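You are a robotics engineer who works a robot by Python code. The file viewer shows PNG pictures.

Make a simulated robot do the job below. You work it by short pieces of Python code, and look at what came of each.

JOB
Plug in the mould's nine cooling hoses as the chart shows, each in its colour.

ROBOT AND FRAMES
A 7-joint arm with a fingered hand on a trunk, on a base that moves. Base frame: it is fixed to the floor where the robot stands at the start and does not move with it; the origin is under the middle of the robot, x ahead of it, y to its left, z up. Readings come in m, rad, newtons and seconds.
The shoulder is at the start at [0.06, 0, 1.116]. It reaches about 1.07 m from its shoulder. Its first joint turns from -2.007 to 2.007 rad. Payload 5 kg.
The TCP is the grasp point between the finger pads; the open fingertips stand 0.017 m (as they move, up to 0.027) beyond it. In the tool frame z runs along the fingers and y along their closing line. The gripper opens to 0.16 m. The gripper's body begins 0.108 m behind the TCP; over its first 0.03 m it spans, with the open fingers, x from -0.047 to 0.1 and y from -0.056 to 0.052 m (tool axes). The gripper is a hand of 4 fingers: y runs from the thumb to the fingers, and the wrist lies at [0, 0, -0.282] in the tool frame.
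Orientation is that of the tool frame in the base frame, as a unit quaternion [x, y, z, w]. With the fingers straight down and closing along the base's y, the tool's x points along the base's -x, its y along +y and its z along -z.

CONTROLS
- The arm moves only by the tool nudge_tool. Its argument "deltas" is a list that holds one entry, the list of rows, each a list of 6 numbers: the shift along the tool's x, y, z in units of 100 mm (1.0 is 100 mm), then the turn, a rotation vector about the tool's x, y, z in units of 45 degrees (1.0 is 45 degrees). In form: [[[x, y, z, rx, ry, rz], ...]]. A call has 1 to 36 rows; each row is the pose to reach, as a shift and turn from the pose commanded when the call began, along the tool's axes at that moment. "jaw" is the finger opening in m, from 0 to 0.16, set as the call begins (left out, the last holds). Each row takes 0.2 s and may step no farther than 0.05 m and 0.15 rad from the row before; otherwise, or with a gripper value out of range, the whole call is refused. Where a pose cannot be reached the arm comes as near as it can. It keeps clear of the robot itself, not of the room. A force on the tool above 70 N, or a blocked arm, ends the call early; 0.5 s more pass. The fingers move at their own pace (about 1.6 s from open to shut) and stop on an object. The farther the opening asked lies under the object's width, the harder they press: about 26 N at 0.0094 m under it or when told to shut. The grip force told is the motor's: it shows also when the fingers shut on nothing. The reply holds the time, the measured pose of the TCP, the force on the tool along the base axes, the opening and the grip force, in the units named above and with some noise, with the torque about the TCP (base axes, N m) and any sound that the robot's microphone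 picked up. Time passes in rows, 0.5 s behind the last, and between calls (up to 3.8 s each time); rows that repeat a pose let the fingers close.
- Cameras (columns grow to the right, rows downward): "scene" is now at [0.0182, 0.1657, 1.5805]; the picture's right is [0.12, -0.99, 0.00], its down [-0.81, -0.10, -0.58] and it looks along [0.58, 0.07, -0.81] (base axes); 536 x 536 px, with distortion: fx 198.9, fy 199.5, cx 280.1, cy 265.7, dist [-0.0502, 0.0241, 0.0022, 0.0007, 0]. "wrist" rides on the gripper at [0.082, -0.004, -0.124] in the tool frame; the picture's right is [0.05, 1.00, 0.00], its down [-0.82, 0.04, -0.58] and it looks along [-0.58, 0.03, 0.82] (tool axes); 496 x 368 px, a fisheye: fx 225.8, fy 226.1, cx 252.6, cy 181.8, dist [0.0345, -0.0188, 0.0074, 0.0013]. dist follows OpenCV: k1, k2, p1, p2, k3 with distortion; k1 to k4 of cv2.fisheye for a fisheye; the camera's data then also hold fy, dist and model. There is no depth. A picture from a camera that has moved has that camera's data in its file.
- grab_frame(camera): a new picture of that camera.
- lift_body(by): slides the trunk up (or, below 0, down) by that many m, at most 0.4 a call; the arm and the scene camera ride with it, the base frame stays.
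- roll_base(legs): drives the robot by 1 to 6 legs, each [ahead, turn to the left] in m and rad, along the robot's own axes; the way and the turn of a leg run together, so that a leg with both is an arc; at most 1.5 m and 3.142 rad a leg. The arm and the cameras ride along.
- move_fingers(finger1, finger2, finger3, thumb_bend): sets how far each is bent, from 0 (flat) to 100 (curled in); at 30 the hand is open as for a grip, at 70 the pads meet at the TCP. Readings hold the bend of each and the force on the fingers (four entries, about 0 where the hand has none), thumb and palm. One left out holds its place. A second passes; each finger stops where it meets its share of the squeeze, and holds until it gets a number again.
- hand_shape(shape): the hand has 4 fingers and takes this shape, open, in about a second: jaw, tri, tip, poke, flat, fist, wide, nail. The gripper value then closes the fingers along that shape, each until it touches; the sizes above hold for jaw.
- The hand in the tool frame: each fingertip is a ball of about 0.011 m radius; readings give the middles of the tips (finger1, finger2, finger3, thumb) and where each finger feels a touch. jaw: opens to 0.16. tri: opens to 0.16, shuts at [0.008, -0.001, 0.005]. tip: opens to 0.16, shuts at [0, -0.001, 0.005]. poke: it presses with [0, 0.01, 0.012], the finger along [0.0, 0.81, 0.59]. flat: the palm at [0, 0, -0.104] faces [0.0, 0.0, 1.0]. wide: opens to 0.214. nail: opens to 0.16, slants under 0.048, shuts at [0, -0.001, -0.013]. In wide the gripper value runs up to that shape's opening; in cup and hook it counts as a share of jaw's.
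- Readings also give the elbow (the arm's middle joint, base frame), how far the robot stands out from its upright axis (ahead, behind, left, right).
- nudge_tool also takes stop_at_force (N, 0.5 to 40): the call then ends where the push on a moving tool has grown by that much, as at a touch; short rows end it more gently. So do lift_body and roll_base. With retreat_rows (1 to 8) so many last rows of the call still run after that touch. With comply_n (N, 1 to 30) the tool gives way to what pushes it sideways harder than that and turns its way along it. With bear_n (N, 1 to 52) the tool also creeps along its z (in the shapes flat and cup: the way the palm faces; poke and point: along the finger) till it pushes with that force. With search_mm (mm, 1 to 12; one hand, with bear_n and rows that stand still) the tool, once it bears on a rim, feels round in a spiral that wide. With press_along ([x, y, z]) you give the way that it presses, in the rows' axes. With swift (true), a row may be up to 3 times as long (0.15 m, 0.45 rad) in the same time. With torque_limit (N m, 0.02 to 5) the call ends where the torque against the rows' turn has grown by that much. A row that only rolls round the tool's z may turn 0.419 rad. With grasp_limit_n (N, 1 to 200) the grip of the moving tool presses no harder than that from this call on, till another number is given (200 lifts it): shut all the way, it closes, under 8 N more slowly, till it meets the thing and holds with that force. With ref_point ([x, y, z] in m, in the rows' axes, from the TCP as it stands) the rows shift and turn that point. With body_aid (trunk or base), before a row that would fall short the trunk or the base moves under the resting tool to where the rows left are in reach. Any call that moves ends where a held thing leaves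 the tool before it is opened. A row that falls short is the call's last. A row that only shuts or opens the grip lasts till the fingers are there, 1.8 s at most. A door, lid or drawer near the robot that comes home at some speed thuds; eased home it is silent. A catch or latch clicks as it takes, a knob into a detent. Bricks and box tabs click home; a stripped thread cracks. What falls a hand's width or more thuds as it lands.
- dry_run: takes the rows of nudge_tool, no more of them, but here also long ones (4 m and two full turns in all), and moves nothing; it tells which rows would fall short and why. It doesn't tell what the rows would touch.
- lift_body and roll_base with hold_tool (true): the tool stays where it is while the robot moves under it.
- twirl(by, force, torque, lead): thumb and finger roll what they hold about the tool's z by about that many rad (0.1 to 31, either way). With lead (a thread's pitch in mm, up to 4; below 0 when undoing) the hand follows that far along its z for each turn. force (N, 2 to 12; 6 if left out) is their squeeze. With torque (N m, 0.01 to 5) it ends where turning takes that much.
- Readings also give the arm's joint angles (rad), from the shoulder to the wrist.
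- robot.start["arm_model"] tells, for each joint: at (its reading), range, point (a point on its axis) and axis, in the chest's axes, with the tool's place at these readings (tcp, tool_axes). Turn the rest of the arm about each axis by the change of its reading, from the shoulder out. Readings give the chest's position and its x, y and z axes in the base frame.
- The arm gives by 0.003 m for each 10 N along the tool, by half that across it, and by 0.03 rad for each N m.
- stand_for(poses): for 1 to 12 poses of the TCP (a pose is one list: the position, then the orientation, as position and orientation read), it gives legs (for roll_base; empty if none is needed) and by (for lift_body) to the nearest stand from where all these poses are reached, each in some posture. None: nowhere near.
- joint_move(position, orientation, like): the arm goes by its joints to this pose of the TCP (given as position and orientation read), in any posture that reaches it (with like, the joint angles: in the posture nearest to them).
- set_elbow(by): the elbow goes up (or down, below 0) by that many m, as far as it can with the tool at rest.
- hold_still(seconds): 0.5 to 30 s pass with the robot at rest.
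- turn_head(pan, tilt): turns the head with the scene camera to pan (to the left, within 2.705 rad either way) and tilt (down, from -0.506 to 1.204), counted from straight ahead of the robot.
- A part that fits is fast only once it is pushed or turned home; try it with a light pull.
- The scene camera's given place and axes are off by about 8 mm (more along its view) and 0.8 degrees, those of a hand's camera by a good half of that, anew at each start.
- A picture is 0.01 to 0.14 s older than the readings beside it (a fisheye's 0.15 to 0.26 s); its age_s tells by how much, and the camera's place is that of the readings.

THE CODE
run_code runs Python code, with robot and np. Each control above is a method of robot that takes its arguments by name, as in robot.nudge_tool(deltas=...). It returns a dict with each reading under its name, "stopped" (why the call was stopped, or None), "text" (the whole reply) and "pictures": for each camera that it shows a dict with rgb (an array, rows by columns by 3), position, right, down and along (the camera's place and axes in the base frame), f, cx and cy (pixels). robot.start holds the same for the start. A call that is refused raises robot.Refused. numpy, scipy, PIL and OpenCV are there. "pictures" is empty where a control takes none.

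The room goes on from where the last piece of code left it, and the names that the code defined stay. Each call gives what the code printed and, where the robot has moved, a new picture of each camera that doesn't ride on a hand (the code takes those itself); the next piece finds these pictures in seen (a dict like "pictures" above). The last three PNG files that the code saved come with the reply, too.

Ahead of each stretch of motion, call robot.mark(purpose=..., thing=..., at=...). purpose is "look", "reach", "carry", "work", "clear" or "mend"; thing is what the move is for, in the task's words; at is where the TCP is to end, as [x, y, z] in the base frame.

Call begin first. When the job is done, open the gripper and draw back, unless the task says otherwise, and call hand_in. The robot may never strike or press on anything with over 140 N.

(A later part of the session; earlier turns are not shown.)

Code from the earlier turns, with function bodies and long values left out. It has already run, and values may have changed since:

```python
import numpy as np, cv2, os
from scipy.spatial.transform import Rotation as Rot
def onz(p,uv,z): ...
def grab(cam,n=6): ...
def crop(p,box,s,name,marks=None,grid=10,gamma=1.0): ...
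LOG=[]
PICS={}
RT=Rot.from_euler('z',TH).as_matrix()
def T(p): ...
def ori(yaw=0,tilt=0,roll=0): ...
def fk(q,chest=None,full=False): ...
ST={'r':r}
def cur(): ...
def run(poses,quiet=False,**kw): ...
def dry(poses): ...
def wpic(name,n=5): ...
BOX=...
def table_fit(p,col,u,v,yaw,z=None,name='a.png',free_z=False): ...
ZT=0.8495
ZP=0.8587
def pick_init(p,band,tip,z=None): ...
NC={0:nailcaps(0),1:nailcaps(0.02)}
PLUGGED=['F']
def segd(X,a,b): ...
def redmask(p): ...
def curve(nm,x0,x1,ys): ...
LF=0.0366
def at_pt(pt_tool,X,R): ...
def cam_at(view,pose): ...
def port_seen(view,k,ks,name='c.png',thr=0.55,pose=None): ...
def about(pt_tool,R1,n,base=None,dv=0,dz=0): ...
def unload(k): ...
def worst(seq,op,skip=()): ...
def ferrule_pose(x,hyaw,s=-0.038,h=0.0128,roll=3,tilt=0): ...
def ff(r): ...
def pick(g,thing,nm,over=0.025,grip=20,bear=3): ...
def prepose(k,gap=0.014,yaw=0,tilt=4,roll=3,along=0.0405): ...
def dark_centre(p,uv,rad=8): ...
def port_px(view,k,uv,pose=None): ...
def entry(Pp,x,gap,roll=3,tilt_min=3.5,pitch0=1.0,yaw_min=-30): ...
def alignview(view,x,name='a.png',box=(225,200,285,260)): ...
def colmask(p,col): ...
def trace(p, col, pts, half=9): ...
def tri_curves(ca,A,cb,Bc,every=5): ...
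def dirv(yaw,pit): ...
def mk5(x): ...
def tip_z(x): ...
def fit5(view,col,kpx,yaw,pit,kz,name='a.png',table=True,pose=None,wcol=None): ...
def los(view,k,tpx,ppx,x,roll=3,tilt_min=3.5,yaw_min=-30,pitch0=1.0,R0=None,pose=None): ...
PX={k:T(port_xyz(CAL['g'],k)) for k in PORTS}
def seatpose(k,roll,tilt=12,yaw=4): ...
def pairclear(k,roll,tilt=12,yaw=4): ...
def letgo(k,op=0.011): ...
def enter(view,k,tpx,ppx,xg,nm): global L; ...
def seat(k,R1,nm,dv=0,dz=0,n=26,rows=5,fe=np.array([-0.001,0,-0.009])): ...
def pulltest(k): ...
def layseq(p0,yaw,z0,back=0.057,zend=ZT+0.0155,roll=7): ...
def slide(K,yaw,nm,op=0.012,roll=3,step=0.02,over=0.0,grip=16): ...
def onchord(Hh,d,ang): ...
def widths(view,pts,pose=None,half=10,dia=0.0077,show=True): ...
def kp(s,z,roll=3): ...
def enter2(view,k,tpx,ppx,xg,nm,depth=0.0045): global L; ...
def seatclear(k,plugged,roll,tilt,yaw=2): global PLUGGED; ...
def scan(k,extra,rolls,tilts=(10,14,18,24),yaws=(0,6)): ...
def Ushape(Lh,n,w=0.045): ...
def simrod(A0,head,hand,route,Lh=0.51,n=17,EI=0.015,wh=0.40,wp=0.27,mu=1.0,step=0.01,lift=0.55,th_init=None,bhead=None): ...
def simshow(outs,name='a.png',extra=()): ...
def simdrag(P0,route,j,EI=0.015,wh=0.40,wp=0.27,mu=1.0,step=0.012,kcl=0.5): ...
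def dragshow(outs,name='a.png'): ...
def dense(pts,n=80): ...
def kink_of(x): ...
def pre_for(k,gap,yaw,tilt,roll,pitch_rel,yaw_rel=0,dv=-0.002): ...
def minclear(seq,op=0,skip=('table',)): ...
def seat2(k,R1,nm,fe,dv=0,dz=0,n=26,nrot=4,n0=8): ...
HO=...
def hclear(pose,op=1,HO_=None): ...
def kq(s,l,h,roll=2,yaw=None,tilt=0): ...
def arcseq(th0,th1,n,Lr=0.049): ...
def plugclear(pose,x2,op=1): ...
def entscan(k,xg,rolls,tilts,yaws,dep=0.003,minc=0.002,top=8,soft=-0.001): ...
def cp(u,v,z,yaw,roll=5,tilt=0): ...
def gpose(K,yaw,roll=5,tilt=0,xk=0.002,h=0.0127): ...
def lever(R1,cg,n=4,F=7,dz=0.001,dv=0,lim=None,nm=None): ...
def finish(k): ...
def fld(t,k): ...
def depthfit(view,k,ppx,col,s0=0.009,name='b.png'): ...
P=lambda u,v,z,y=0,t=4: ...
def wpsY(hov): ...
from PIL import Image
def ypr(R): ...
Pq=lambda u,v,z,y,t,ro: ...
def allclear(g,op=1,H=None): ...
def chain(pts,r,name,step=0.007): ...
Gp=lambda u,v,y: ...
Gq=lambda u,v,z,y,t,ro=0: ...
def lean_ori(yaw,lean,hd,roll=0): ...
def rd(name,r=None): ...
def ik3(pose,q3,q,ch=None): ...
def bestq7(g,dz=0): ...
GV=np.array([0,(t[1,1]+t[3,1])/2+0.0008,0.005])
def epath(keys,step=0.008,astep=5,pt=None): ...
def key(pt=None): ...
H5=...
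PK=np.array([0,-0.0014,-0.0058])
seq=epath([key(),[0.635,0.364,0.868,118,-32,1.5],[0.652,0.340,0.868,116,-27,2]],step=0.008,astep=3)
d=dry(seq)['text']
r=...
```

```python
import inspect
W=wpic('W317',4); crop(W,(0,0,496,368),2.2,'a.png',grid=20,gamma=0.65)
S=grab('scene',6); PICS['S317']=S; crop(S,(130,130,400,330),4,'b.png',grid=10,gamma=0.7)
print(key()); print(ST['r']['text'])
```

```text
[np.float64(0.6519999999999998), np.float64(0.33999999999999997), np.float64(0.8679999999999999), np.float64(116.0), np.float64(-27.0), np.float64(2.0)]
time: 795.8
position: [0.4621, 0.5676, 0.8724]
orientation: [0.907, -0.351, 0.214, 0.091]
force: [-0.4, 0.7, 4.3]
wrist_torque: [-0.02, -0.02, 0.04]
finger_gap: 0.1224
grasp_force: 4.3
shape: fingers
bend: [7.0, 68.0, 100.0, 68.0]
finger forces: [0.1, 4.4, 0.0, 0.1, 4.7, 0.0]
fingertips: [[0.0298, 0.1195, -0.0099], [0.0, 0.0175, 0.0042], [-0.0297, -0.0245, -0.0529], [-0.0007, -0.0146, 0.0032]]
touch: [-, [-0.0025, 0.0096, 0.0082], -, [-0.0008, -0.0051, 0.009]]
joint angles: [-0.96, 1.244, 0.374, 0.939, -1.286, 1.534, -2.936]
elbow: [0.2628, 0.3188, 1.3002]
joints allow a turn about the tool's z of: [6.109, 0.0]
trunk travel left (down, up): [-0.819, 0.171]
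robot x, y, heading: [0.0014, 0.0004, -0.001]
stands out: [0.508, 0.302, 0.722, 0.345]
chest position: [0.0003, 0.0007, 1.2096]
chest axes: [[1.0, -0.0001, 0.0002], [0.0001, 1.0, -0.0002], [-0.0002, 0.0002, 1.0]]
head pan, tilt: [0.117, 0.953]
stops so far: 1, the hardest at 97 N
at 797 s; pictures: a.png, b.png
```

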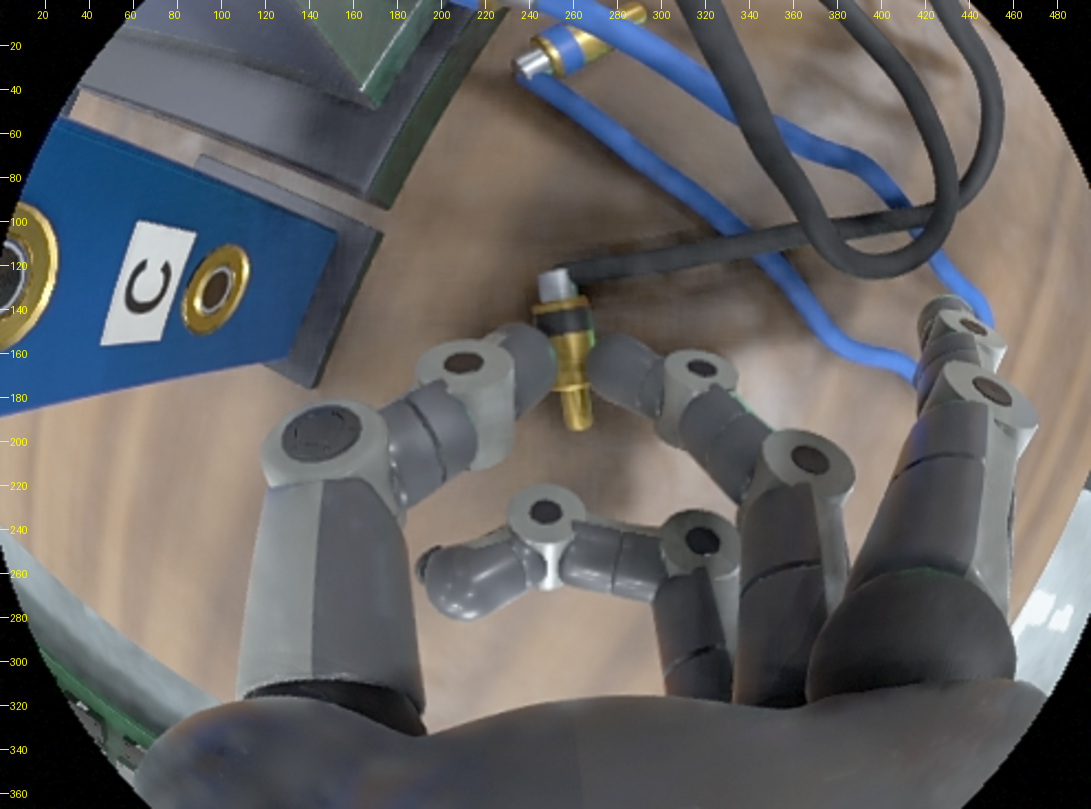

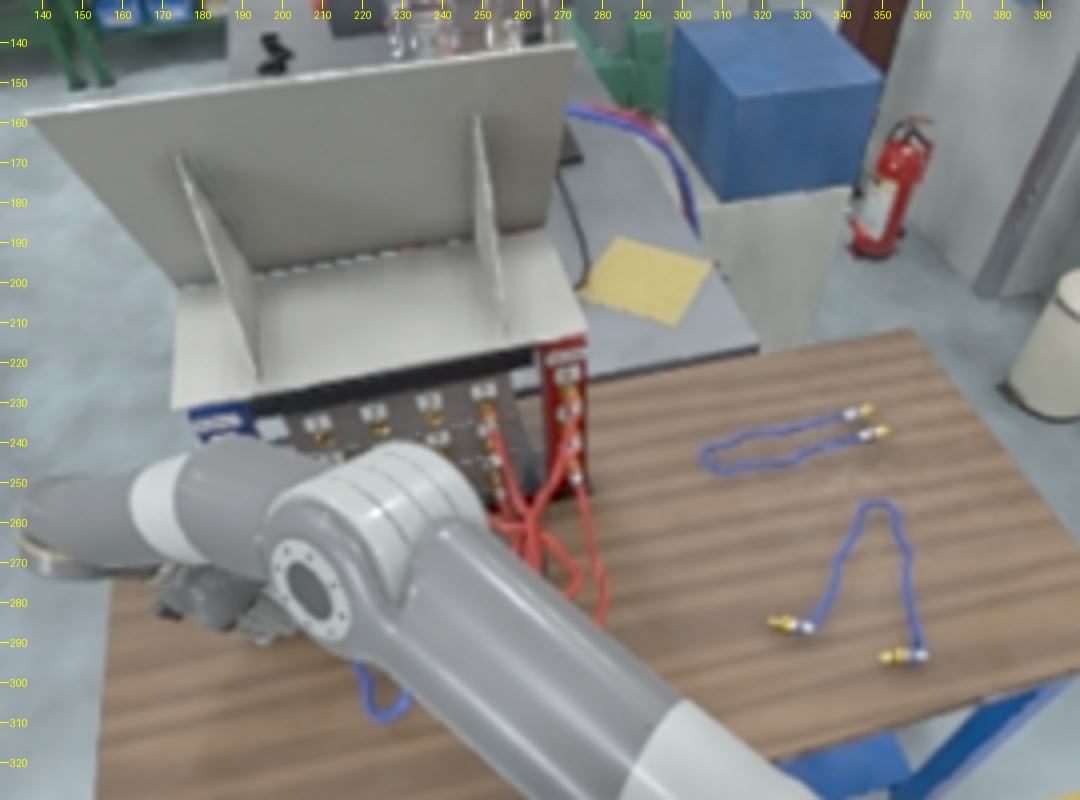

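```python
robot.mark(purpose='mend',thing='free plug of the black hose 6-3: let go to grip it with the nails',at=[float(x) for x in cur()[0]])
r=robot.move_fingers(finger2=63,thumb_bend=64); ST['r']=r; LOG.append(r['text']); ff(r); print(r['fingertips'])
W=wpic('W318',3); crop(W,(150,0,400,220),4,'a.png',grid=10,gamma=0.65)
```

```text
[-0.6722  0.7199  2.    ] ['finger forces: [0.0, 0.0, 0.1, 0.0, 2.5, 0.0]'] ['touch: [-, -, -, [-0.0087, -0.0274, 0.0188]]'] []
[[0.0305, 0.1261, -0.0158], [0.0001, 0.0236, 0.006], [-0.0297, -0.0245, -0.0529], [-0.0004, -0.0246, 0.0048]]
at 798 s; pictures: scene, a.png
```

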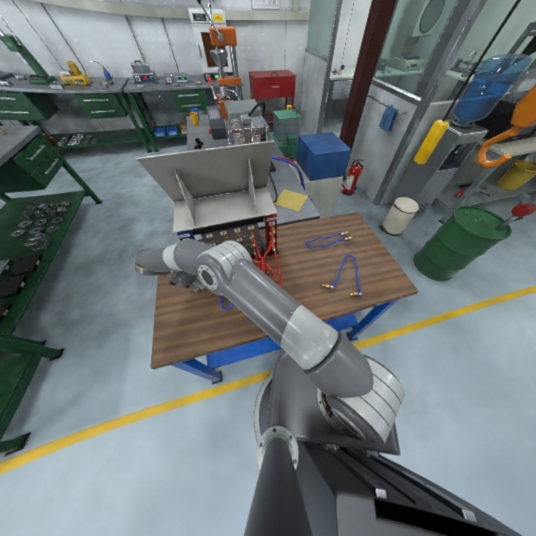

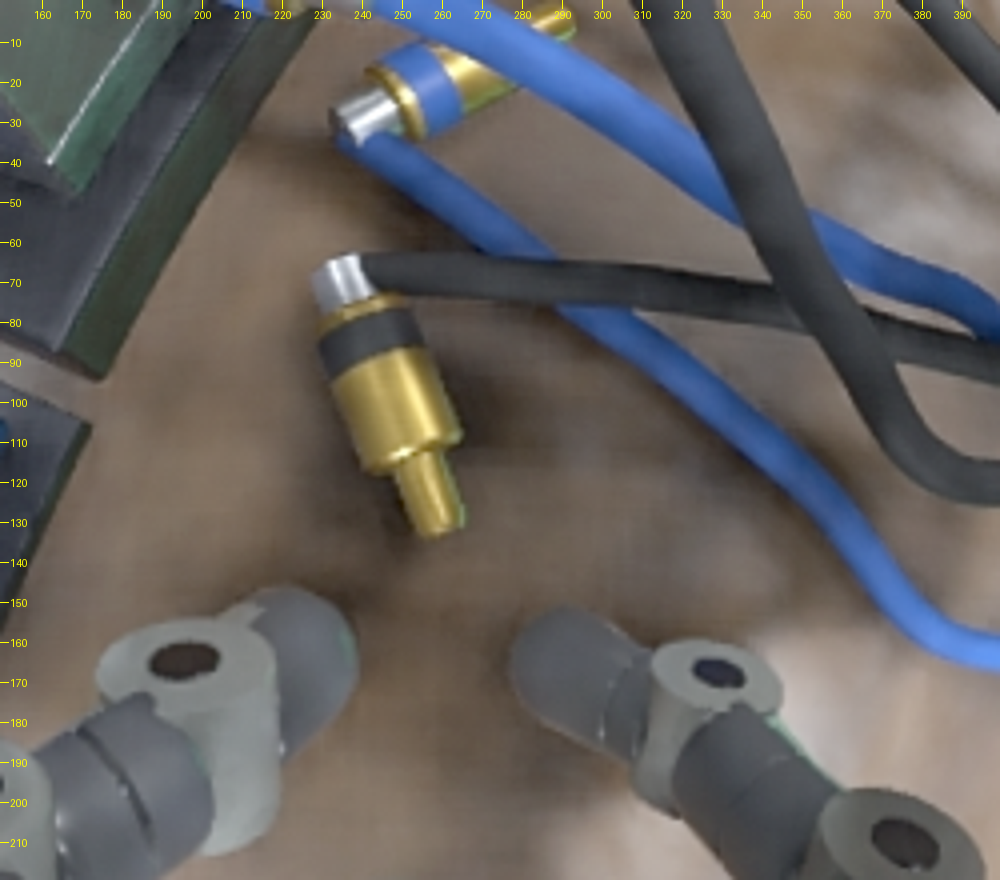

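```python
W=wpic('W319',3); c=cam_at('W319',cur())
print(T(onz(c,np.array([234,66.]),ZP)),T(onz(c,np.array([259,133.]),ZP)))
x=table_fit(c,'k',*pick_init(c,np.array([242,85.]),np.array([259,133.])),name='b.png'); K=kink_of(x); print(K)
crop(W,(150,0,400,220),4,'a.png',grid=10,gamma=0.65)
print('blue',T(onz(c,np.array([234,31.]),ZP)),T(onz(c,np.array([292,2.]),ZP)))
print(BOX)
```

```text
[0.6927 0.2806 0.8587] [0.6551 0.3164 0.8587]
plug [  0.677    0.2889 125.7656] cost 1552.8
[0.6864 0.2759]
blue [0.706  0.2548 0.8587] [0.6795 0.2079 0.8587]
{'table': ([0.32, -0.63, 0.8], [0.92, 0.57, 0.8495]), 'mould': ([np.float64(0.7350853546092486), 0.054, 0.85], [0.9, 0.294, 1.085]), 'top': ([np.float64(0.7250853546092486), 0.025, 1.085], [0.9, 0.324, 1.108]), 'bot': ([0.726, 0.025, 0.85], [0.9, 0.324, 0.872]), 'red': ([np.float64(0.7350853546092486), -0.036, 0.85], [0.785, 0.014, 1.097]), 'blue': ([np.float64(0.7350853546092486), 0.334, 0.85], [0.785, 0.384, 1.097]), 'foot': ([0.724, -0.04, 1.115], [0.92, 0.39, 1.125]), 'chart': ([0.735, -0.04, 1.115], [0.92, 0.39, 1.39]), 'bbase': ([0.72, 0.328, 0.85], [0.8, 0.39, 0.862])}
at 798 s; pictures: b.png, a.png
```

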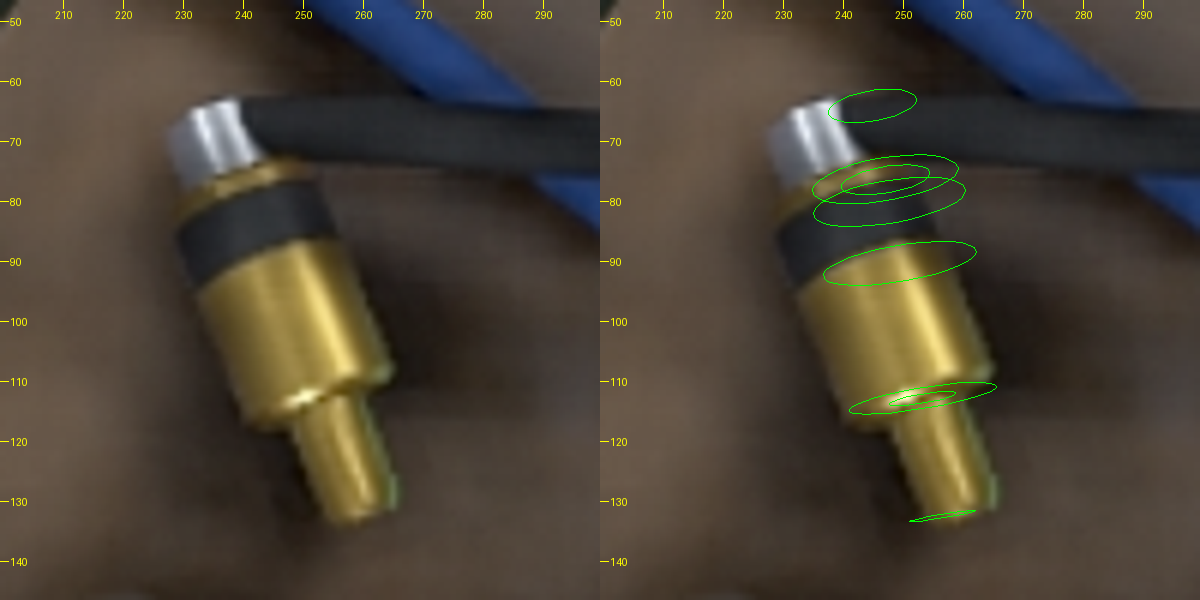

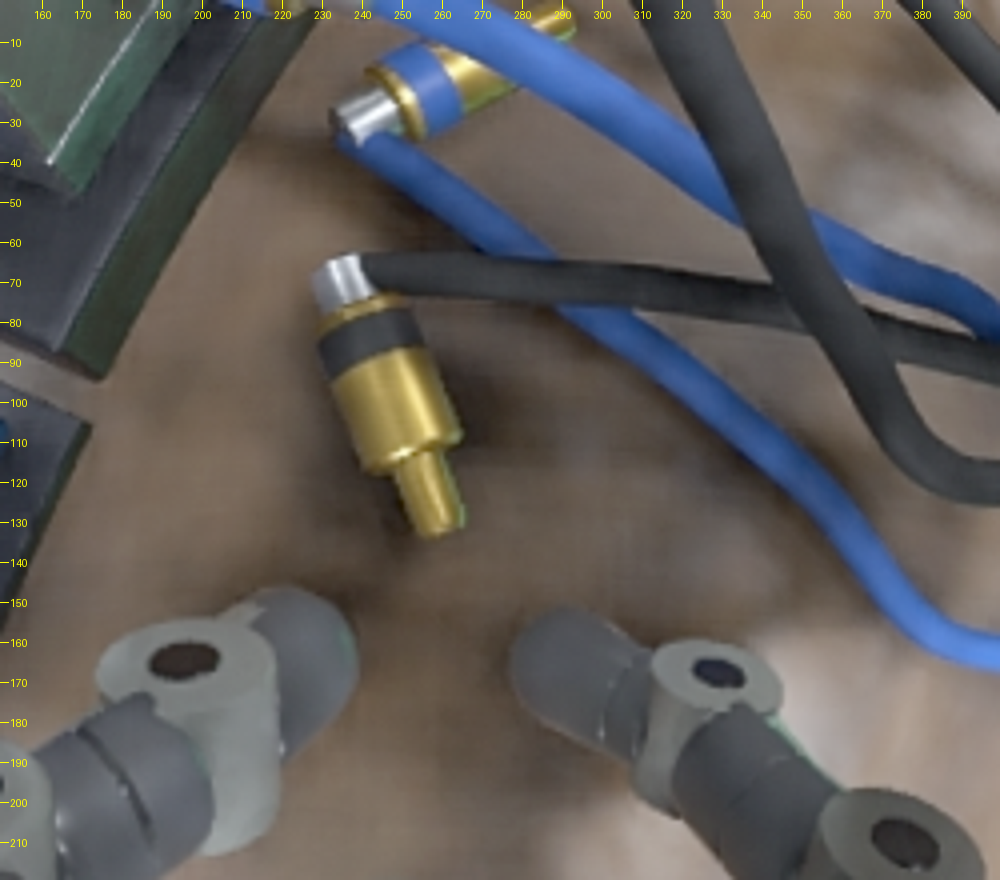

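```python
print({k:np.round(np.array(v),3).tolist() for k,v in HO.items()})
print(np.round(np.array(H5['105'] if isinstance(H5,dict) else H5),3).tolist() if not isinstance(H5,dict) else {k:np.round(np.array(v),3).tolist() for k,v in H5.items()})
print(robot.start['arm_model'])
for op in NC: 
    P_,Rr,N=NC[op]; print(op,len(N),sorted(set(N)))
```

```text
{'F': [[0.696, -0.012, 0.914], [0.6, -0.005, 0.882], [0.51, 0.012, 0.856]], 'E': [[0.696, -0.013, 0.974], [0.6, -0.005, 0.917], [0.505, -0.012, 0.86]], '12': [[0.696, 0.082, 0.914], [0.6, 0.073, 0.882], [0.5, 0.055, 0.855]], '105': [[0.696, 0.204, 0.914], [0.65, 0.207, 0.905], [0.61, 0.215, 0.897], [0.582, 0.232, 0.892], [0.577, 0.255, 0.891], [0.59, 0.272, 0.893], [0.614, 0.274, 0.905], [0.637, 0.271, 0.919], [0.654, 0.266, 0.938], [0.681, 0.264, 0.963], [0.696, 0.265, 0.974]], '7': [[0.696, 0.143, 0.974], [0.65, 0.142, 0.968], [0.6, 0.14, 0.945], [0.55, 0.142, 0.912], [0.51, 0.14, 0.885], [0.485, 0.16, 0.87]], '118': [[0.696, 0.144, 0.914], [0.65, 0.14, 0.91], [0.6, 0.12, 0.903], [0.572, 0.085, 0.905], [0.585, 0.06, 0.925], [0.63, 0.07, 0.955], [0.696, 0.084, 0.974]], '4': [[0.696, 0.084, 1.035], [0.64, 0.085, 1.028], [0.58, 0.087, 0.995], [0.52, 0.09, 0.945], [0.5, 0.09, 0.91]], '6': [[0.696, 0.204, 0.974], [0.65, 0.207, 0.95], [0.6, 0.22, 0.915], [0.578, 0.25, 0.9], [0.592, 0.28, 0.895], [0.635, 0.283, 0.883], [0.66, 0.283, 0.869], [0.71, 0.29, 0.857]], '9': [[0.696, 0.262, 0.914], [0.655, 0.26, 0.903], [0.622, 0.254, 0.894], [0.59, 0.243, 0.882], [0.55, 0.24, 0.86]]}
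{'105': [[0.696, 0.204, 0.914], [0.65, 0.207, 0.905], [0.61, 0.215, 0.897], [0.582, 0.232, 0.892], [0.577, 0.255, 0.891], [0.59, 0.272, 0.893], [0.614, 0.274, 0.905], [0.637, 0.271, 0.919], [0.654, 0.266, 0.938], [0.681, 0.264, 0.963], [0.696, 0.265, 0.974]], '9': [[0.696, 0.262, 0.914], [0.655, 0.26, 0.903], [0.622, 0.254, 0.894], [0.59, 0.243, 0.882], [0.55, 0.24, 0.86]], '6': [[0.696, 0.204, 0.974], [0.65, 0.2, 0.945], [0.605, 0.205, 0.91], [0.572, 0.225, 0.892], [0.565, 0.25, 0.885], [0.59, 0.272, 0.877], [0.68, 0.302, 0.859]]}
{'at': [0.91682, 0.24312, 0.37647, 1.07058, -0.95609, 2.3349, -3.00999], 'range': [[-1.95477, 1.95477], [-0.31416, 2.70526], [-2.56563, 2.56563], [0.03491, 2.56563], [-2.86234, 2.86234], [-2.86234, 2.86234], [-3.00197, 3.00197]], 'point': [[0.06, 0.0, -0.0999], [0.06, 0.0, 0.0001], [0.077, -0.0221, 0.1127], [0.1499, -0.0934, 0.3667], [0.2407, -0.1566, 0.4385], [0.4567, -0.2966, 0.5104], [0.4567, -0.2966, 0.4404]], 'axis': [[0.0, 0.0, -1.0], [0.7937, 0.6084, 0.0], [0.1465, -0.1911, 0.9706], [0.521, 0.849, 0.0885], [0.8081, -0.524, 0.2691], [0.8588, 0.1133, -0.4997], [0.0006, 0.0, -1.0]], 'slides': [False, False, False, False, False, False, False], 'tcp': [0.4569, -0.2966, 0.2287], 'tool_axes': [[-1.0, 0.0004, -0.0006], [0.0004, 1.0, 0.0], [0.0006, 0.0, -1.0]]}
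0 137 ['body0', 'cam0', 'f10', 'f11', 'f12', 'f20', 'f21', 'f22', 'f30', 'f31', 'f32', 'th0', 'th1', 'th2', 'wrist0']
1 137 ['body0', 'cam0', 'f10', 'f11', 'f12', 'f20', 'f21', 'f22', 'f30', 'f31', 'f32', 'th0', 'th1', 'th2', 'wrist0']
2 131 ['body0', 'cam0', 'f10', 'f11', 'f12', 'f2', 'f3', 'th', 'wrist0']
3 139 ['body0', 'cam0', 'f10', 'f11', 'f12', 'f2', 'f2n', 'f30', 'f31', 'f32', 'th', 'thn', 'wrist0']
4 138 ['body0', 'cam0', 'f10', 'f11', 'f12', 'f2', 'f2n', 'f3', 'th', 'thn', 'wrist0']
at 798 s; pictures: none, as the robot has not moved
```

```python
KX=np.array([0.6927,0.2806]); hx=136.3; ax=np.array([np.cos(np.radians(hx)),np.sin(np.radians(hx))])
Hx={'105':HO['105'],'9':HO['9']}
def tabclear(g,op=1):
    P_,Rr,N=NC[op]; X=(P_@g[1].T+g[0])@RT; o={}
    for nm in ['f1','f3','f2','th']:
        sp=[i for i,n in enumerate(N) if n.startswith(nm)]; o[nm]=round(float((X[sp,2]-Rr[sp]).min()-ZT),4)
    return o
res=[]
for s in (0.006,0.010):
  Pp=np.r_[KX+(LF-s)*ax,ZP]
  for yaw in range(105,165,5):
    for tilt in range(-45,-9,5):
      for roll in range(-8,17,4):
        g=at_pt(PK,Pp,ori(yaw,tilt,roll)); h,hh,sp=allclear(g,1,Hx)
        m=min(h[0][1][0],sp)
        res.append((m,s,yaw,tilt,roll,h,hh,sp))
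res.sort(key=lambda x:-x[0])
for r_ in res[:25]: print(r_)
print(len([1 for r_ in res if r_[0]>0.002]))
```

```text
Traceback (most recent call last):
  File "code480", line 15, in <module>
    m=min(h[0][1][0],sp)
          ~^^^
IndexError: list index out of range
at 798 s; pictures: none, as the robot has not moved
```

```python
def clr(g,op=1,H=None,boxes=('mould','top','bot','red','blue','bbase')):
    P_,Rr,N=NC[op]; X=(P_@g[1].T+g[0])@RT; out={}
    for k in boxes:
        lo,hi=[np.array(a,float) for a in BOX[k]]; q=np.maximum(lo-X,X-hi); d=np.linalg.norm(np.maximum(q,0),axis=1)+np.minimum(q.max(1),0)-Rr; i=d.argmin(); out[k]=(round(float(d[i]),4),N[i])
    e=np.array([1.0,0,0])
    for k in PLUGGED:
        c=PX[k]; d=np.minimum(segd(X,c-0.004*e,c-0.020*e)-0.0087,segd(X,c-0.02*e,c-0.032*e)-0.0055)-Rr; i=d.argmin(); out['plug'+k]=(round(float(d[i]),4),N[i])
    hard=sorted(out.items(),key=lambda kv:kv[1][0])[:2]; hs={}
    for k,pl in (H or {}).items():
        pl=np.array(pl); d=np.min([segd(X,a,b) for a,b in zip(pl[:-1],pl[1:])],0)-0.0035-Rr; i=d.argmin(); hs[k]=(round(float(d[i]),4),N[i])
    sp=[i for i,n in enumerate(N) if n.startswith(('f1','f3'))]
    return hard,hs,round(float((X[sp,2]-Rr[sp]).min()-ZT),4)
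res=[]
for s in (0.006,0.010):
  Pp=np.r_[KX+(LF-s)*ax,ZP]
  for yaw in range(105,165,5):
    for tilt in range(-45,-9,5):
      for roll in range(-8,17,4):
        g=at_pt(PK,Pp,ori(yaw,tilt,roll)); h,hh,sp=clr(g,1,Hx)
        res.append((min(h[0][1][0],sp),s,yaw,tilt,roll,h,hh,sp))
res.sort(key=lambda x:-x[0])
for r_ in res[:20]: print(r_)
print(len([1 for r_ in res if r_[0]>0.002]))
print(sorted(set((r_[2]) for r_ in res if r_[0]>0.0)))
```

```text
(0.0237, 0.006, 160, -35, 16, [('bbase', (0.0265, 'th1')), ('blue', (0.0274, 'cam0'))], {'105': (-0.0144, 'f31'), '9': (-0.0106, 'f21')}, 0.0237)
(0.0236, 0.01, 160, -35, 16, [('bbase', (0.0236, 'th1')), ('blue', (0.0245, 'cam0'))], {'105': (-0.0141, 'f31'), '9': (-0.0123, 'f21')}, 0.0237)
(0.0224, 0.006, 155, -35, 16, [('bbase', (0.0224, 'th1')), ('blue', (0.0228, 'cam0'))], {'105': (-0.0124, 'f31'), '9': (-0.0076, 'f21')}, 0.0237)
(0.0213, 0.006, 155, -40, 16, [('bbase', (0.0232, 'th1')), ('blue', (0.0342, 'cam0'))], {'105': (-0.0121, 'f31'), '9': (-0.0066, 'f21')}, 0.0213)
(0.0213, 0.006, 160, -40, 16, [('bbase', (0.0273, 'th1')), ('plug10', (0.039, 'f10'))], {'105': (-0.0113, 'f31'), '9': (-0.0099, 'f21')}, 0.0213)
(0.0213, 0.01, 160, -40, 16, [('bbase', (0.0244, 'th1')), ('bot', (0.0356, 'th1'))], {'105': (-0.0113, 'f31'), '9': (-0.0128, 'f21')}, 0.0213)
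(0.0203, 0.01, 155, -40, 16, [('bbase', (0.0203, 'th1')), ('blue', (0.0313, 'cam0'))], {'105': (-0.0119, 'f31'), '9': (-0.0093, 'f21')}, 0.0213)
(0.0195, 0.01, 155, -35, 16, [('bbase', (0.0195, 'th1')), ('blue', (0.0199, 'cam0'))], {'105': (-0.0134, 'f31'), '9': (-0.0104, 'f21')}, 0.0237)
(0.0193, 0.006, 150, -40, 16, [('bbase', (0.0193, 'th1')), ('blue', (0.0294, 'cam0'))], {'105': (-0.0118, 'f31'), '9': (-0.0035, 'f31')}, 0.0213)
(0.0189, 0.006, 150, -45, 16, [('bbase', (0.02, 'th1')), ('bot', (0.0321, 'th1'))], {'105': (-0.0121, 'f31'), '9': (-0.0063, 'f31')}, 0.0189)
(0.0189, 0.006, 155, -45, 16, [('bbase', (0.024, 'th1')), ('bot', (0.0361, 'th1'))], {'105': (-0.0105, 'f22'), '9': (-0.0062, 'f31')}, 0.0189)
(0.0189, 0.006, 160, -45, 16, [('bbase', (0.028, 'th1')), ('bot', (0.0398, 'th0'))], {'105': (-0.0094, 'f31'), '9': (-0.0097, 'f21')}, 0.0189)
(0.0189, 0.01, 155, -45, 16, [('bbase', (0.0211, 'th1')), ('bot', (0.0323, 'th1'))], {'105': (-0.0094, 'f22'), '9': (-0.0088, 'f21')}, 0.0189)
(0.0189, 0.01, 160, -45, 16, [('bbase', (0.0251, 'th1')), ('bot', (0.0363, 'th0'))], {'105': (-0.0093, 'f31'), '9': (-0.013, 'f21')}, 0.0189)
(0.0184, 0.006, 150, -35, 16, [('blue', (0.0184, 'cam0')), ('bbase', (0.0185, 'th1'))], {'105': (-0.0143, 'f31'), '9': (-0.004, 'f21')}, 0.0237)
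(0.0176, 0.006, 160, -30, 12, [('blue', (0.0188, 'cam0')), ('bbase', (0.0256, 'th1'))], {'105': (-0.0111, 'f31'), '9': (-0.0138, 'f21')}, 0.0176)
(0.0171, 0.01, 150, -45, 16, [('bbase', (0.0171, 'th1')), ('bot', (0.0282, 'th1'))], {'105': (-0.0119, 'f22'), '9': (-0.0069, 'f31')}, 0.0189)
(0.0164, 0.01, 150, -40, 16, [('bbase', (0.0164, 'th1')), ('blue', (0.0265, 'cam0'))], {'105': (-0.011, 'f22'), '9': (-0.006, 'f21')}, 0.0213)
(0.0162, 0.006, 145, -45, 16, [('bbase', (0.0162, 'th1')), ('bot', (0.0279, 'th1'))], {'105': (-0.0147, 'f31'), '9': (-0.0056, 'f31')}, 0.0189)
(0.0159, 0.01, 160, -30, 12, [('blue', (0.0159, 'cam0')), ('bbase', (0.0227, 'th1'))], {'105': (-0.0117, 'f31'), '9': (-0.0129, 'f21')}, 0.0176)
172
[125, 130, 135, 140, 145, 150, 155, 160]
at 798 s; pictures: none, as the robot has not moved
```

```python
CH=(rd('chest position'),rd('chest axes').T if False else rd('chest axes')); 
q0=rd('joint angles')
ok=[(min(r_[0],min(v[0] for v in r_[6].values())+0.003),)+r_[1:] for r_ in res]
ok.sort(key=lambda x:-x[0])
for r_ in ok[:16]:
    g=at_pt(PK,np.r_[KX+(LF-r_[1])*ax,ZP],ori(*r_[2:5])); print(r_, bestq7(g))
```

```text
(0.002, 0.006, 130, -45, 16, [('bbase', (0.0021, 'th2')), ('blue', (0.0144, 'th2'))], {'105': (-0.001, 'f21'), '9': (-0.0006, 'f30')}, 0.0189) ([-1.03, 1.42, 0.35, 0.78, -1.68, 1.8, -3.35], [0.36, 0.22, 1.23])
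(0.0011, 0.006, 125, -40, 8, [('bbase', (0.0011, 'th1')), ('blue', (0.0083, 'th2'))], {'105': (-0.0009, 'f10'), '9': (-0.0015, 'f30')}, 0.0037) ([-0.99, 1.34, 0.35, 0.89, -1.55, 1.65, -3.13], [0.37, 0.2, 1.26])
(0.0005, 0.006, 125, -35, 8, [('bbase', (0.0005, 'th1')), ('blue', (0.0062, 'th2'))], {'105': (-0.0024, 'f21'), '9': (0.0002, 'f30')}, 0.0062) ([-0.96, 1.31, 0.35, 0.92, -1.45, 1.59, -3.14], [0.37, 0.19, 1.27])
(0.0002999999999999999, 0.006, 130, -40, 16, [('bbase', (0.0018, 'th2')), ('blue', (0.0114, 'cam0'))], {'105': (-0.0027, 'f21'), '9': (0.0017, 'f30')}, 0.0213) ([-1.01, 1.4, 0.35, 0.78, -1.59, 1.76, -3.38], [0.37, 0.21, 1.24])
(0.0001, 0.006, 125, -45, 12, [('bbase', (0.0001, 'th1')), ('blue', (0.0091, 'th2'))], {'105': (0.003, 'f21'), '9': (-0.0001, 'f30')}, 0.0101) ([-1.03, 1.43, 0.35, 0.75, -1.67, 1.81, -3.27], [0.36, 0.22, 1.23])
(-9.999999999999983e-05, 0.006, 125, -45, 8, [('bbase', (0.0016, 'th1')), ('blue', (0.0103, 'th2'))], {'105': (-0.0, 'f10'), '9': (-0.0031, 'f30')}, 0.0012) ([-1.01, 1.37, 0.35, 0.87, -1.65, 1.72, -3.12], [0.36, 0.21, 1.25])
(-0.0005, 0.006, 125, -40, 12, [('bbase', (-0.0005, 'th1')), ('blue', (0.007, 'th2'))], {'105': (0.0009, 'f21'), '9': (0.0023, 'f30')}, 0.0125) ([-1.0, 1.4, 0.35, 0.77, -1.57, 1.76, -3.27], [0.37, 0.21, 1.24])
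(-0.0007999999999999999, 0.01, 130, -45, 16, [('bbase', (-0.0003, 'th2')), ('blue', (0.0115, 'th2'))], {'105': (-0.0038, 'f21'), '9': (-0.002, 'f30')}, 0.0189) ([-1.03, 1.42, 0.35, 0.78, -1.69, 1.8, -3.36], [0.36, 0.21, 1.23])
(-0.0011999999999999997, 0.006, 130, -35, 16, [('bbase', (0.0008, 'th1')), ('blue', (0.0032, 'cam0'))], {'105': (-0.0042, 'f21'), '9': (0.0041, 'f30')}, 0.0237) ([-0.98, 1.38, 0.35, 0.77, -1.5, 1.74, -3.41], [0.37, 0.2, 1.24])
(-0.0012, 0.006, 125, -35, 12, [('bbase', (-0.0012, 'th1')), ('blue', (0.0048, 'th2'))], {'105': (-0.0013, 'f21'), '9': (0.0045, 'f30')}, 0.015) ([-0.97, 1.37, 0.35, 0.79, -1.47, 1.71, -3.29], [0.37, 0.2, 1.25])
(-0.0017000000000000001, 0.01, 125, -40, 8, [('bbase', (-0.0017, 'th1')), ('blue', (0.0054, 'th2'))], {'105': (-0.0029, 'f22'), '9': (-0.0047, 'f30')}, 0.0037) ([-0.98, 1.34, 0.35, 0.89, -1.55, 1.65, -3.13], [0.37, 0.2, 1.26])
(-0.0018, 0.006, 120, -45, 8, [('bbase', (-0.0018, 'th1')), ('blue', (0.0046, 'th2'))], {'105': (0.0008, 'f10'), '9': (0.008, 'f30')}, 0.0012) ([-1.03, 1.44, 0.35, 0.73, -1.65, 1.82, -3.18], [0.36, 0.22, 1.23])
(-0.0018999999999999998, 0.006, 125, -30, 8, [('bbase', (-0.0, 'th1')), ('blue', (0.0041, 'th2'))], {'105': (-0.0049, 'f21'), '9': (0.0019, 'f30')}, 0.0088) ([-0.82, 1.34, 0.6, 0.93, -1.64, 1.66, -3.16], [0.4, 0.15, 1.27])
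(-0.0019, 0.006, 125, -30, 12, [('bbase', (-0.0019, 'th1')), ('blue', (0.0025, 'th2'))], {'105': (-0.0036, 'f21'), '9': (0.0067, 'f30')}, 0.0176) ([-0.86, 1.39, 0.6, 0.8, -1.66, 1.77, -3.3], [0.39, 0.17, 1.25])
(-0.0021, 0.006, 120, -40, 8, [('bbase', (-0.0021, 'th1')), ('blue', (0.0028, 'th2'))], {'105': (-0.0004, 'f10'), '9': (0.0095, 'f30')}, 0.0037) ([-1.0, 1.39, 0.35, 0.77, -1.55, 1.75, -3.17], [0.37, 0.21, 1.24])
(-0.0021999999999999997, 0.01, 130, -40, 16, [('bbase', (-0.0008, 'th1')), ('blue', (0.0085, 'cam0'))], {'105': (-0.0052, 'f21'), '9': (0.0001, 'f30')}, 0.0213) ([-1.0, 1.4, 0.35, 0.77, -1.59, 1.76, -3.38], [0.37, 0.21, 1.24])
at 798 s; pictures: none, as the robot has not moved
```

```python
CH=(rd('chest position'),rd('chest axes').T)
p_,R_=fk(q0,CH); print(p_-cur()[0], Rot.from_matrix(R_.T@cur()[1]).magnitude())
g=at_pt(PK,np.r_[KX+(LF-0.006)*ax,ZP],ori(125,-38,9))
for dz in (-0.25,-0.15,-0.08,0,0.08,0.16):
    ch=(CH[0]+np.array([0,0,dz]),CH[1]); o=[]
    for q3 in (-0.6,-0.2,0.1,0.35,0.6,0.9,1.3):
        x=ik3(g,q3,q0,ch)
        if x[1]<1e-3: o.append((q3,round(x[0][6],2),np.round(x[2],2).tolist()))
    print(dz,o)
qf=q0.copy(); qf[5]=-q0[5]; qf[4]=0.8; qf[6]=-0.8
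for nm,gg in [('pick',g),('open',gpose(np.array([0.61,0.39,ZP]),60,5,7)),('p3',pre_for('3',0.015,3,9,0,7,0)),('C',pre_for('C',0.015,3,9,3,7,0)),('b2',gpose(np.array([0.71,-0.43,ZP]),-90,5,7))]:
    x=ik3(gg,0.35,qf); y=ik3(gg,0.35,q0); print(nm,np.round(x[0],2),round(x[1],4),'| normal',np.round(y[0],2),round(y[1],4))
```

```text
[-0.0019  0.0016  0.0008] 0.0014208365399619334
-0.25 [(-0.6, np.float64(-3.71), [0.27, 0.25, 1.13]), (-0.2, np.float64(-3.59), [0.3, 0.22, 1.15]), (0.1, np.float64(-3.55), [0.32, 0.19, 1.15]), (0.35, np.float64(-3.53), [0.34, 0.17, 1.14]), (0.6, np.float64(-3.55), [0.36, 0.15, 1.13]), (0.9, np.float64(-3.61), [0.38, 0.13, 1.11]), (1.3, np.float64(-4.83), [0.4, 0.12, 1.06])]
-0.15 [(-0.6, np.float64(-3.56), [0.27, 0.27, 1.19]), (-0.2, np.float64(-3.42), [0.31, 0.23, 1.21]), (0.1, np.float64(-3.36), [0.33, 0.2, 1.21]), (0.35, np.float64(-3.34), [0.35, 0.18, 1.21]), (0.6, np.float64(-3.35), [0.37, 0.16, 1.19]), (0.9, np.float64(-3.41), [0.4, 0.13, 1.17]), (1.3, np.float64(-3.64), [0.42, 0.11, 1.11])]
-0.08 [(-0.6, np.float64(-3.48), [0.28, 0.28, 1.22]), (-0.2, np.float64(-3.33), [0.32, 0.24, 1.24]), (0.1, np.float64(-3.26), [0.34, 0.21, 1.24]), (0.35, np.float64(-3.24), [0.36, 0.19, 1.24]), (0.6, np.float64(-3.25), [0.38, 0.16, 1.22]), (0.9, np.float64(-3.31), [0.4, 0.14, 1.19]), (1.3, np.float64(-3.53), [0.42, 0.11, 1.14])]
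0 [(-0.6, np.float64(-3.42), [0.29, 0.28, 1.25]), (-0.2, np.float64(-3.26), [0.33, 0.25, 1.27]), (0.1, np.float64(-3.19), [0.35, 0.22, 1.27]), (0.35, np.float64(-3.17), [0.37, 0.2, 1.26]), (0.6, np.float64(-3.18), [0.39, 0.17, 1.25]), (0.9, np.float64(-3.24), [0.4, 0.15, 1.22]), (1.3, np.float64(-3.44), [0.41, 0.12, 1.17])]
0.08 [(-0.6, np.float64(-3.37), [0.3, 0.27, 1.26]), (-0.2, np.float64(-3.23), [0.33, 0.25, 1.27]), (0.1, np.float64(-3.17), [0.35, 0.23, 1.28]), (0.35, np.float64(-3.15), [0.37, 0.21, 1.27]), (0.6, np.float64(-3.16), [0.38, 0.19, 1.26]), (0.9, np.float64(-3.22), [0.39, 0.17, 1.24]), (1.3, np.float64(-3.36), [0.39, 0.15, 1.2])]
0.16 []
pick [-1.21  1.98  0.35 -0.47  2.91 -2.18  0.67] 0.0 | normal [-0.98  1.34  0.35  0.87 -1.51  1.65 -3.17] 0.0
open [-0.79  1.09  0.35  1.26 -0.49  0.9  -2.13] 0.0 | normal [-0.79  1.09  0.35  1.26 -0.49  0.9  -2.13] 0.0
p3 [-0.42  0.63  0.35  1.61 -0.58  0.94 -1.36] 0.0 | normal [-0.42  0.63  0.35  1.61 -0.58  0.94 -1.36] 0.0
C [-0.76  1.    0.35  1.27  2.92 -0.91 -3.68] 0.0 | normal [-0.76  1.    0.35  1.27 -0.7   0.91 -1.02] 0.0
b2 [ 0.28  1.27  0.35  0.88  2.95 -1.09 -3.16] 0.0 | normal [ 0.28  1.27  0.35  0.88 -0.78  1.09 -6.89] 0.0
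at 798 s; pictures: none, as the robot has not moved
```

```python
import itertools,time
t0=time.time()
# q7 model for orientations at a representative point
oris=[]
for yaw in range(90,126,5):
    for tilt in range(-45,-9,5):
        for roll in range(-4,13,2):
            g=at_pt(PK,np.array([0.665,0.31,ZP]),ori(yaw,tilt,roll)); h,hh,sp=clr(g,1,None,boxes=('bbase',))
            if sp<0.001: continue
            x=ik3(g,0.35,q0)
            if x[1]<1e-3 and x[0][6]>-3.02: oris.append((yaw,tilt,roll,round(x[0][6],2)))
print(len(oris),time.time()-t0)
for v in (0.33,0.32,0.31,0.30,0.29):
    row=[]
    for u in (0.645,0.655,0.665,0.675):
        best=None
        for o in oris:
            if o[0]<105: continue
            g=at_pt(PK,np.array([u,v,ZP]),ori(*o[:3])); h,hh,sp=clr(g,1,Hx,boxes=('mould','bot','blue','bbase'))
            m=min(h[0][1][0],min(x[0] for x in hh.values())+0.003)
            if best is None or m>best[0]: best=(round(m,4),o[:3],h[0][0],h[0][1][1])
        row.append(best)
    print(v,row)
```

```text
54 12.705946683883667
0.33 [(0.0165, (110, -25, 4), 'blue', 'th2'), (0.0065, (110, -25, 4), 'blue', 'th2'), (-0.0035, (110, -25, 4), 'blue', 'th2'), (-0.0061, (120, -20, 2), 'blue', 'th2')]
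0.32 [(0.0165, (110, -25, 4), 'blue', 'th2'), (0.0065, (110, -25, 4), 'blue', 'th2'), (-0.0035, (110, -25, 4), 'blue', 'th2'), (-0.0061, (120, -20, 2), 'blue', 'th2')]
0.31 [(0.0147, (110, -25, 4), 'blue', 'th2'), (0.0065, (110, -25, 4), 'blue', 'th2'), (-0.0035, (110, -25, 4), 'blue', 'th2'), (-0.0067, (120, -20, 2), 'blue', 'th2')]
0.3 [(0.0131, (105, -25, 4), 'blue', 'th2'), (0.0065, (110, -25, 4), 'blue', 'th2'), (-0.0035, (110, -25, 4), 'blue', 'th2'), (-0.0097, (120, -20, 2), 'blue', 'th2')]
0.29 [(0.0035, (105, -25, 4), 'plug5', 'cam0'), (0.0038, (105, -25, 4), 'plug5', 'cam0'), (-0.0021, (105, -15, 2), 'plug5', 'cam0'), (-0.0088, (110, -20, 2), 'blue', 'th2')]
at 798 s; pictures: none, as the robot has not moved
```

```python
g=at_pt(PK,np.r_[KX+(LF-0.006)*ax,ZP],ori(128,-38,10))
for du in (0,0.04):
  for dv in (-0.12,-0.06,0,0.1,0.2,0.3,0.45):
    best=None
    for dz in (0,0.08,0.16):
        ch=(CH[0]+RT@np.array([du,dv,dz]),CH[1])
        for q3 in (-0.2,0.35,0.8):
            x=ik3(g,q3,q0,ch)
            if x[1]<1e-3 and x[0][3]>0.05 and (best is None or x[0][6]>best[0]): best=(round(x[0][6],2),dz,q3,np.round(x[0],2).tolist())
    print(du,dv,best)
```

```text
0 -0.12 None
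0 -0.06 (np.float64(-3.41), 0, 0.35, [-1.1, 1.52, 0.35, 0.49, -1.57, 1.83, -3.41])
0 0 (np.float64(-3.16), 0.08, 0.35, [-1.0, 1.51, 0.35, 0.75, -1.53, 1.58, -3.16])
0 0.1 (np.float64(-2.93), 0.16, 0.35, [-0.84, 1.53, 0.35, 0.99, -1.61, 1.35, -2.93])
0 0.2 (np.float64(-2.78), 0.16, 0.35, [-0.65, 1.43, 0.35, 1.26, -1.73, 1.23, -2.78])
0 0.3 (np.float64(-2.7), 0.16, 0.35, [-0.47, 1.38, 0.35, 1.43, -1.88, 1.14, -2.7])
0 0.45 (np.float64(-2.52), 0.16, -0.2, [-0.62, 1.31, -0.2, 1.54, -1.51, 0.55, -2.52])
0.04 -0.12 None
0.04 -0.06 (np.float64(-3.2), 0.08, 0.35, [-1.12, 1.57, 0.35, 0.62, -1.53, 1.69, -3.2])
0.04 0 (np.float64(-3.01), 0.08, 0.35, [-1.0, 1.41, 0.35, 0.97, -1.52, 1.52, -3.01])
0.04 0.1 (np.float64(-2.79), 0.16, 0.35, [-0.84, 1.46, 0.35, 1.17, -1.63, 1.32, -2.79])
0.04 0.2 (np.float64(-2.65), 0.16, 0.35, [-0.66, 1.38, 0.35, 1.41, -1.77, 1.21, -2.65])
0.04 0.3 (np.float64(-2.56), 0.16, -0.2, [-0.91, 1.3, -0.2, 1.57, -1.25, 0.65, -2.56])
0.04 0.45 (np.float64(-2.3), 0.16, -0.2, [-0.64, 1.28, -0.2, 1.67, -1.69, 0.54, -2.3])
at 798 s; pictures: none, as the robot has not moved
```

```python
import re
def fld(t,k):
    l=[l for l in t.split('\n') if l.startswith(k+':')]; return l[0].split(':',1)[1].strip() if l else None
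prev=None
for i,t in enumerate(LOG):
    s=fld(t,'shape')
    if s!=prev:
        for j in (i-1,i):
            if j>=0: print(j,fld(LOG[j],'time'),fld(LOG[j],'shape'),fld(LOG[j],'bend'),fld(LOG[j],'finger_gap'),fld(LOG[j],'finger forces'),fld(LOG[j],'fingertips'))
        print()
    prev=s
```

```text
0 15.8 fingers [0.0, 57.0, 100.0, 57.0] 0.1542 [0.1, 0.1, 0.1, 0.1, 0.1, 0.0] [[0.0303, 0.127, -0.0165], [0.0004, 0.0371, 0.0065], [-0.0295, -0.025, -0.0519], [0.0, -0.0388, 0.0039]]

36 82.8 fingers [0.0, 69.0, 100.0, 70.0] 0.1329 [0.0, 0.0, 0.0, 0.1, 0.0, 0.0] [[0.0294, 0.1265, -0.017], [0.0001, 0.012, 0.0057], [-0.0295, -0.025, -0.0519], [-0.0004, -0.0162, 0.006]]
37 85.0 nail [1.0, 52.0, 2.0, 43.0] 0.0879 [0.1, 0.0, 0.0, 0.0, 0.0, 0.1] [[0.0302, 0.125, -0.0153], [0.0002, 0.047, 0.0057], [-0.0294, 0.124, -0.0149], [0.0008, -0.0634, 0.0044]]

211 482.2 nail [26.0, 71.0, 18.0, 56.0] 0.0177 [3.9, 0.2, 0.1, 0.1, 0.0, 0.0] [[0.0307, 0.0963, 0.0035], [-0.0005, 0.0189, -0.0107], [-0.0297, 0.1037, 0.002], [-0.0006, -0.0222, -0.0136]]
212 483.5 fingers [0.0, 71.0, 20.0, 56.0] 0.1364 [0.1, 0.0, 0.0, 0.0, 1.2, 0.0] [[0.0303, 0.1266, -0.0167], [-0.0005, 0.0189, -0.0107], [-0.0303, 0.1006, 0.0033], [-0.0004, -0.0223, -0.0152]]

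213 484.8 fingers [0.0, 71.0, 19.0, 56.0] 0.1365 [0.0, 0.0, 0.0, 0.1, 0.3, 0.0] [[0.0303, 0.1266, -0.0167], [-0.0005, 0.0189, -0.0107], [-0.0299, 0.1019, 0.002], [-0.0004, -0.0223, -0.0152]]
214 486.4 nail [13.0, 74.0, 18.0, 59.0] 0.0035 [3.2, 12.4, 0.0, 0.0, 12.3, 0.1] [[0.0292, 0.1095, -0.0029], [0.0004, 0.0106, -0.0121], [-0.0303, 0.1051, -0.0008], [-0.0002, -0.0164, -0.0138]]

317 702.5 nail [1.0, 71.0, 2.0, 57.0] 0.0148 [0.0, 0.1, 0.0, 0.0, 0.0, 0.0] [[0.0295, 0.1252, -0.0147], [-0.0003, 0.0178, -0.0125], [-0.03, 0.1234, -0.0149], [0.0001, -0.0207, -0.0139]]
318 703.8 fingers [0.0, 74.0, 24.0, 66.0] 0.1282 [0.1, 0.1, 0.1, 0.0, 0.0, 0.0] [[0.0304, 0.1267, -0.0167], [0.0005, 0.0085, -0.0077], [-0.0298, 0.0983, 0.0032], [0.0004, -0.0129, -0.0058]]

335 731.8 fingers [0.0, 69.0, 93.0, 67.0] 0.1351 [0.1, 0.0, 0.0, 0.0, 0.1, 0.0] [[0.0304, 0.1267, -0.0167], [0.0004, 0.0138, 0.0062], [-0.0294, -0.027, -0.0364], [-0.0003, -0.0191, 0.0048]]
336 732.7 tip [1.0, 31.0, 7.0, 30.0] 0.1599 [0.0, 0.0, 0.0, 0.0, 0.0, 0.0] [[0.0298, 0.1253, -0.0151], [0.0002, 0.0892, 0.007], [-0.03, 0.119, -0.009], [-0.0003, -0.0888, 0.0059]]

344 752.3 tip [3.0, 68.0, 4.0, 68.0] 0.0077 [0.0, 0.1, 0.0, 0.1, 0.0, 0.0] [[0.0299, 0.1214, -0.0123], [0.0003, 0.014, 0.0064], [-0.0305, 0.1208, -0.0102], [0.0009, -0.0167, 0.004]]
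345 754.3 fingers [3.0, 69.0, 52.0, 67.0] 0.1293 [0.0, 0.0, 0.0, 0.1, 0.1, 0.0] [[0.0301, 0.122, -0.0115], [0.0008, 0.0125, 0.0059], [-0.0304, 0.0418, 0.0172], [-0.0003, -0.0179, 0.0039]]
at 798 s; pictures: none, as the robot has not moved
```

```python
for op in (0,1,4):
    P_,Rr,N=NC[op]
    for nm in sorted(set(N)):
        if nm.startswith(('th','f2')) or (op==4 and nm.startswith('f3')) or (op==1 and nm.startswith(('f3','f1'))):
            i=[k for k,n in enumerate(N) if n==nm]; print(op,nm,len(i),np.round(P_[i[0]],4),np.round(P_[i[-1]],4),np.round(Rr[i[0]],4),np.round(Rr[i[-1]],4))
c=cam_at('W319',cur())
for px in [(260,68),(300,72),(340,78),(390,88)]: print(px,T(onz(c,np.array(px,float),0.860)))
```

```text
0 f20 5 [ 0.      0.0103 -0.0115] [ 0.      0.0355 -0.0165] 0.011 0.011
0 f21 7 [ 0.      0.0355 -0.0165] [ 0.      0.06   -0.0506] 0.012 0.012
0 f22 11 [ 0.      0.06   -0.0506] [ 0.     0.042 -0.11 ] 0.013 0.013
0 th0 4 [ 0.     -0.0154 -0.0143] [ 0.     -0.038  -0.0174] 0.012 0.012
0 th1 7 [ 0.     -0.038  -0.0174] [ 0.     -0.062  -0.0514] 0.013 0.013
0 th2 11 [ 0.     -0.062  -0.0514] [ 0.    -0.042 -0.11 ] 0.015 0.015
1 f10 4 [ 0.03   0.125 -0.015] [ 0.03   0.108 -0.03 ] 0.011 0.011
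1 f11 7 [ 0.03   0.108 -0.03 ] [ 0.03   0.079 -0.06 ] 0.012 0.012
1 f12 11 [ 0.03   0.079 -0.06 ] [ 0.03   0.042 -0.11 ] 0.013 0.013
1 f20 5 [ 0.      0.0203 -0.0115] [ 0.      0.0455 -0.0165] 0.011 0.011
1 f21 7 [ 0.      0.0455 -0.0165] [ 0.      0.066  -0.0506] 0.012 0.012
1 f22 11 [ 0.      0.066  -0.0506] [ 0.     0.042 -0.11 ] 0.013 0.013
1 f30 4 [-0.03   0.125 -0.015] [-0.03   0.108 -0.03 ] 0.011 0.011
1 f31 7 [-0.03   0.108 -0.03 ] [-0.03   0.079 -0.06 ] 0.012 0.012
1 f32 11 [-0.03   0.079 -0.06 ] [-0.03   0.042 -0.11 ] 0.013 0.013
1 th0 4 [ 0.     -0.0254 -0.0143] [ 0.     -0.048  -0.0174] 0.012 0.012
1 th1 7 [ 0.     -0.048  -0.0174] [ 0.     -0.068  -0.0514] 0.013 0.013
1 th2 11 [ 0.     -0.068  -0.0514] [ 0.    -0.042 -0.11 ] 0.015 0.015
4 f2 21 [0.    0.013 0.006] [ 0.     0.042 -0.11 ] 0.0115 0.0115
4 f2n 3 [-0.006  0.016  0.018] [0.006 0.016 0.018] 0.0015 0.0015
4 f3 21 [-0.03   0.042 -0.11 ] [-0.03  -0.026 -0.042] 0.012 0.012
4 th 20 [ 0.     -0.0175  0.004 ] [ 0.    -0.042 -0.11 ] 0.0132 0.0132
4 thn 3 [-0.007  -0.0215  0.018 ] [ 0.007  -0.0215  0.018 ] 0.0015 0.0015
(260, 68) [0.6754 0.2741 0.86  ]
(300, 72) [0.6488 0.2627 0.86  ]
(340, 78) [0.6202 0.2503 0.86  ]
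(390, 88) [0.5781 0.2314 0.86  ]
at 798 s; pictures: none, as the robot has not moved
```

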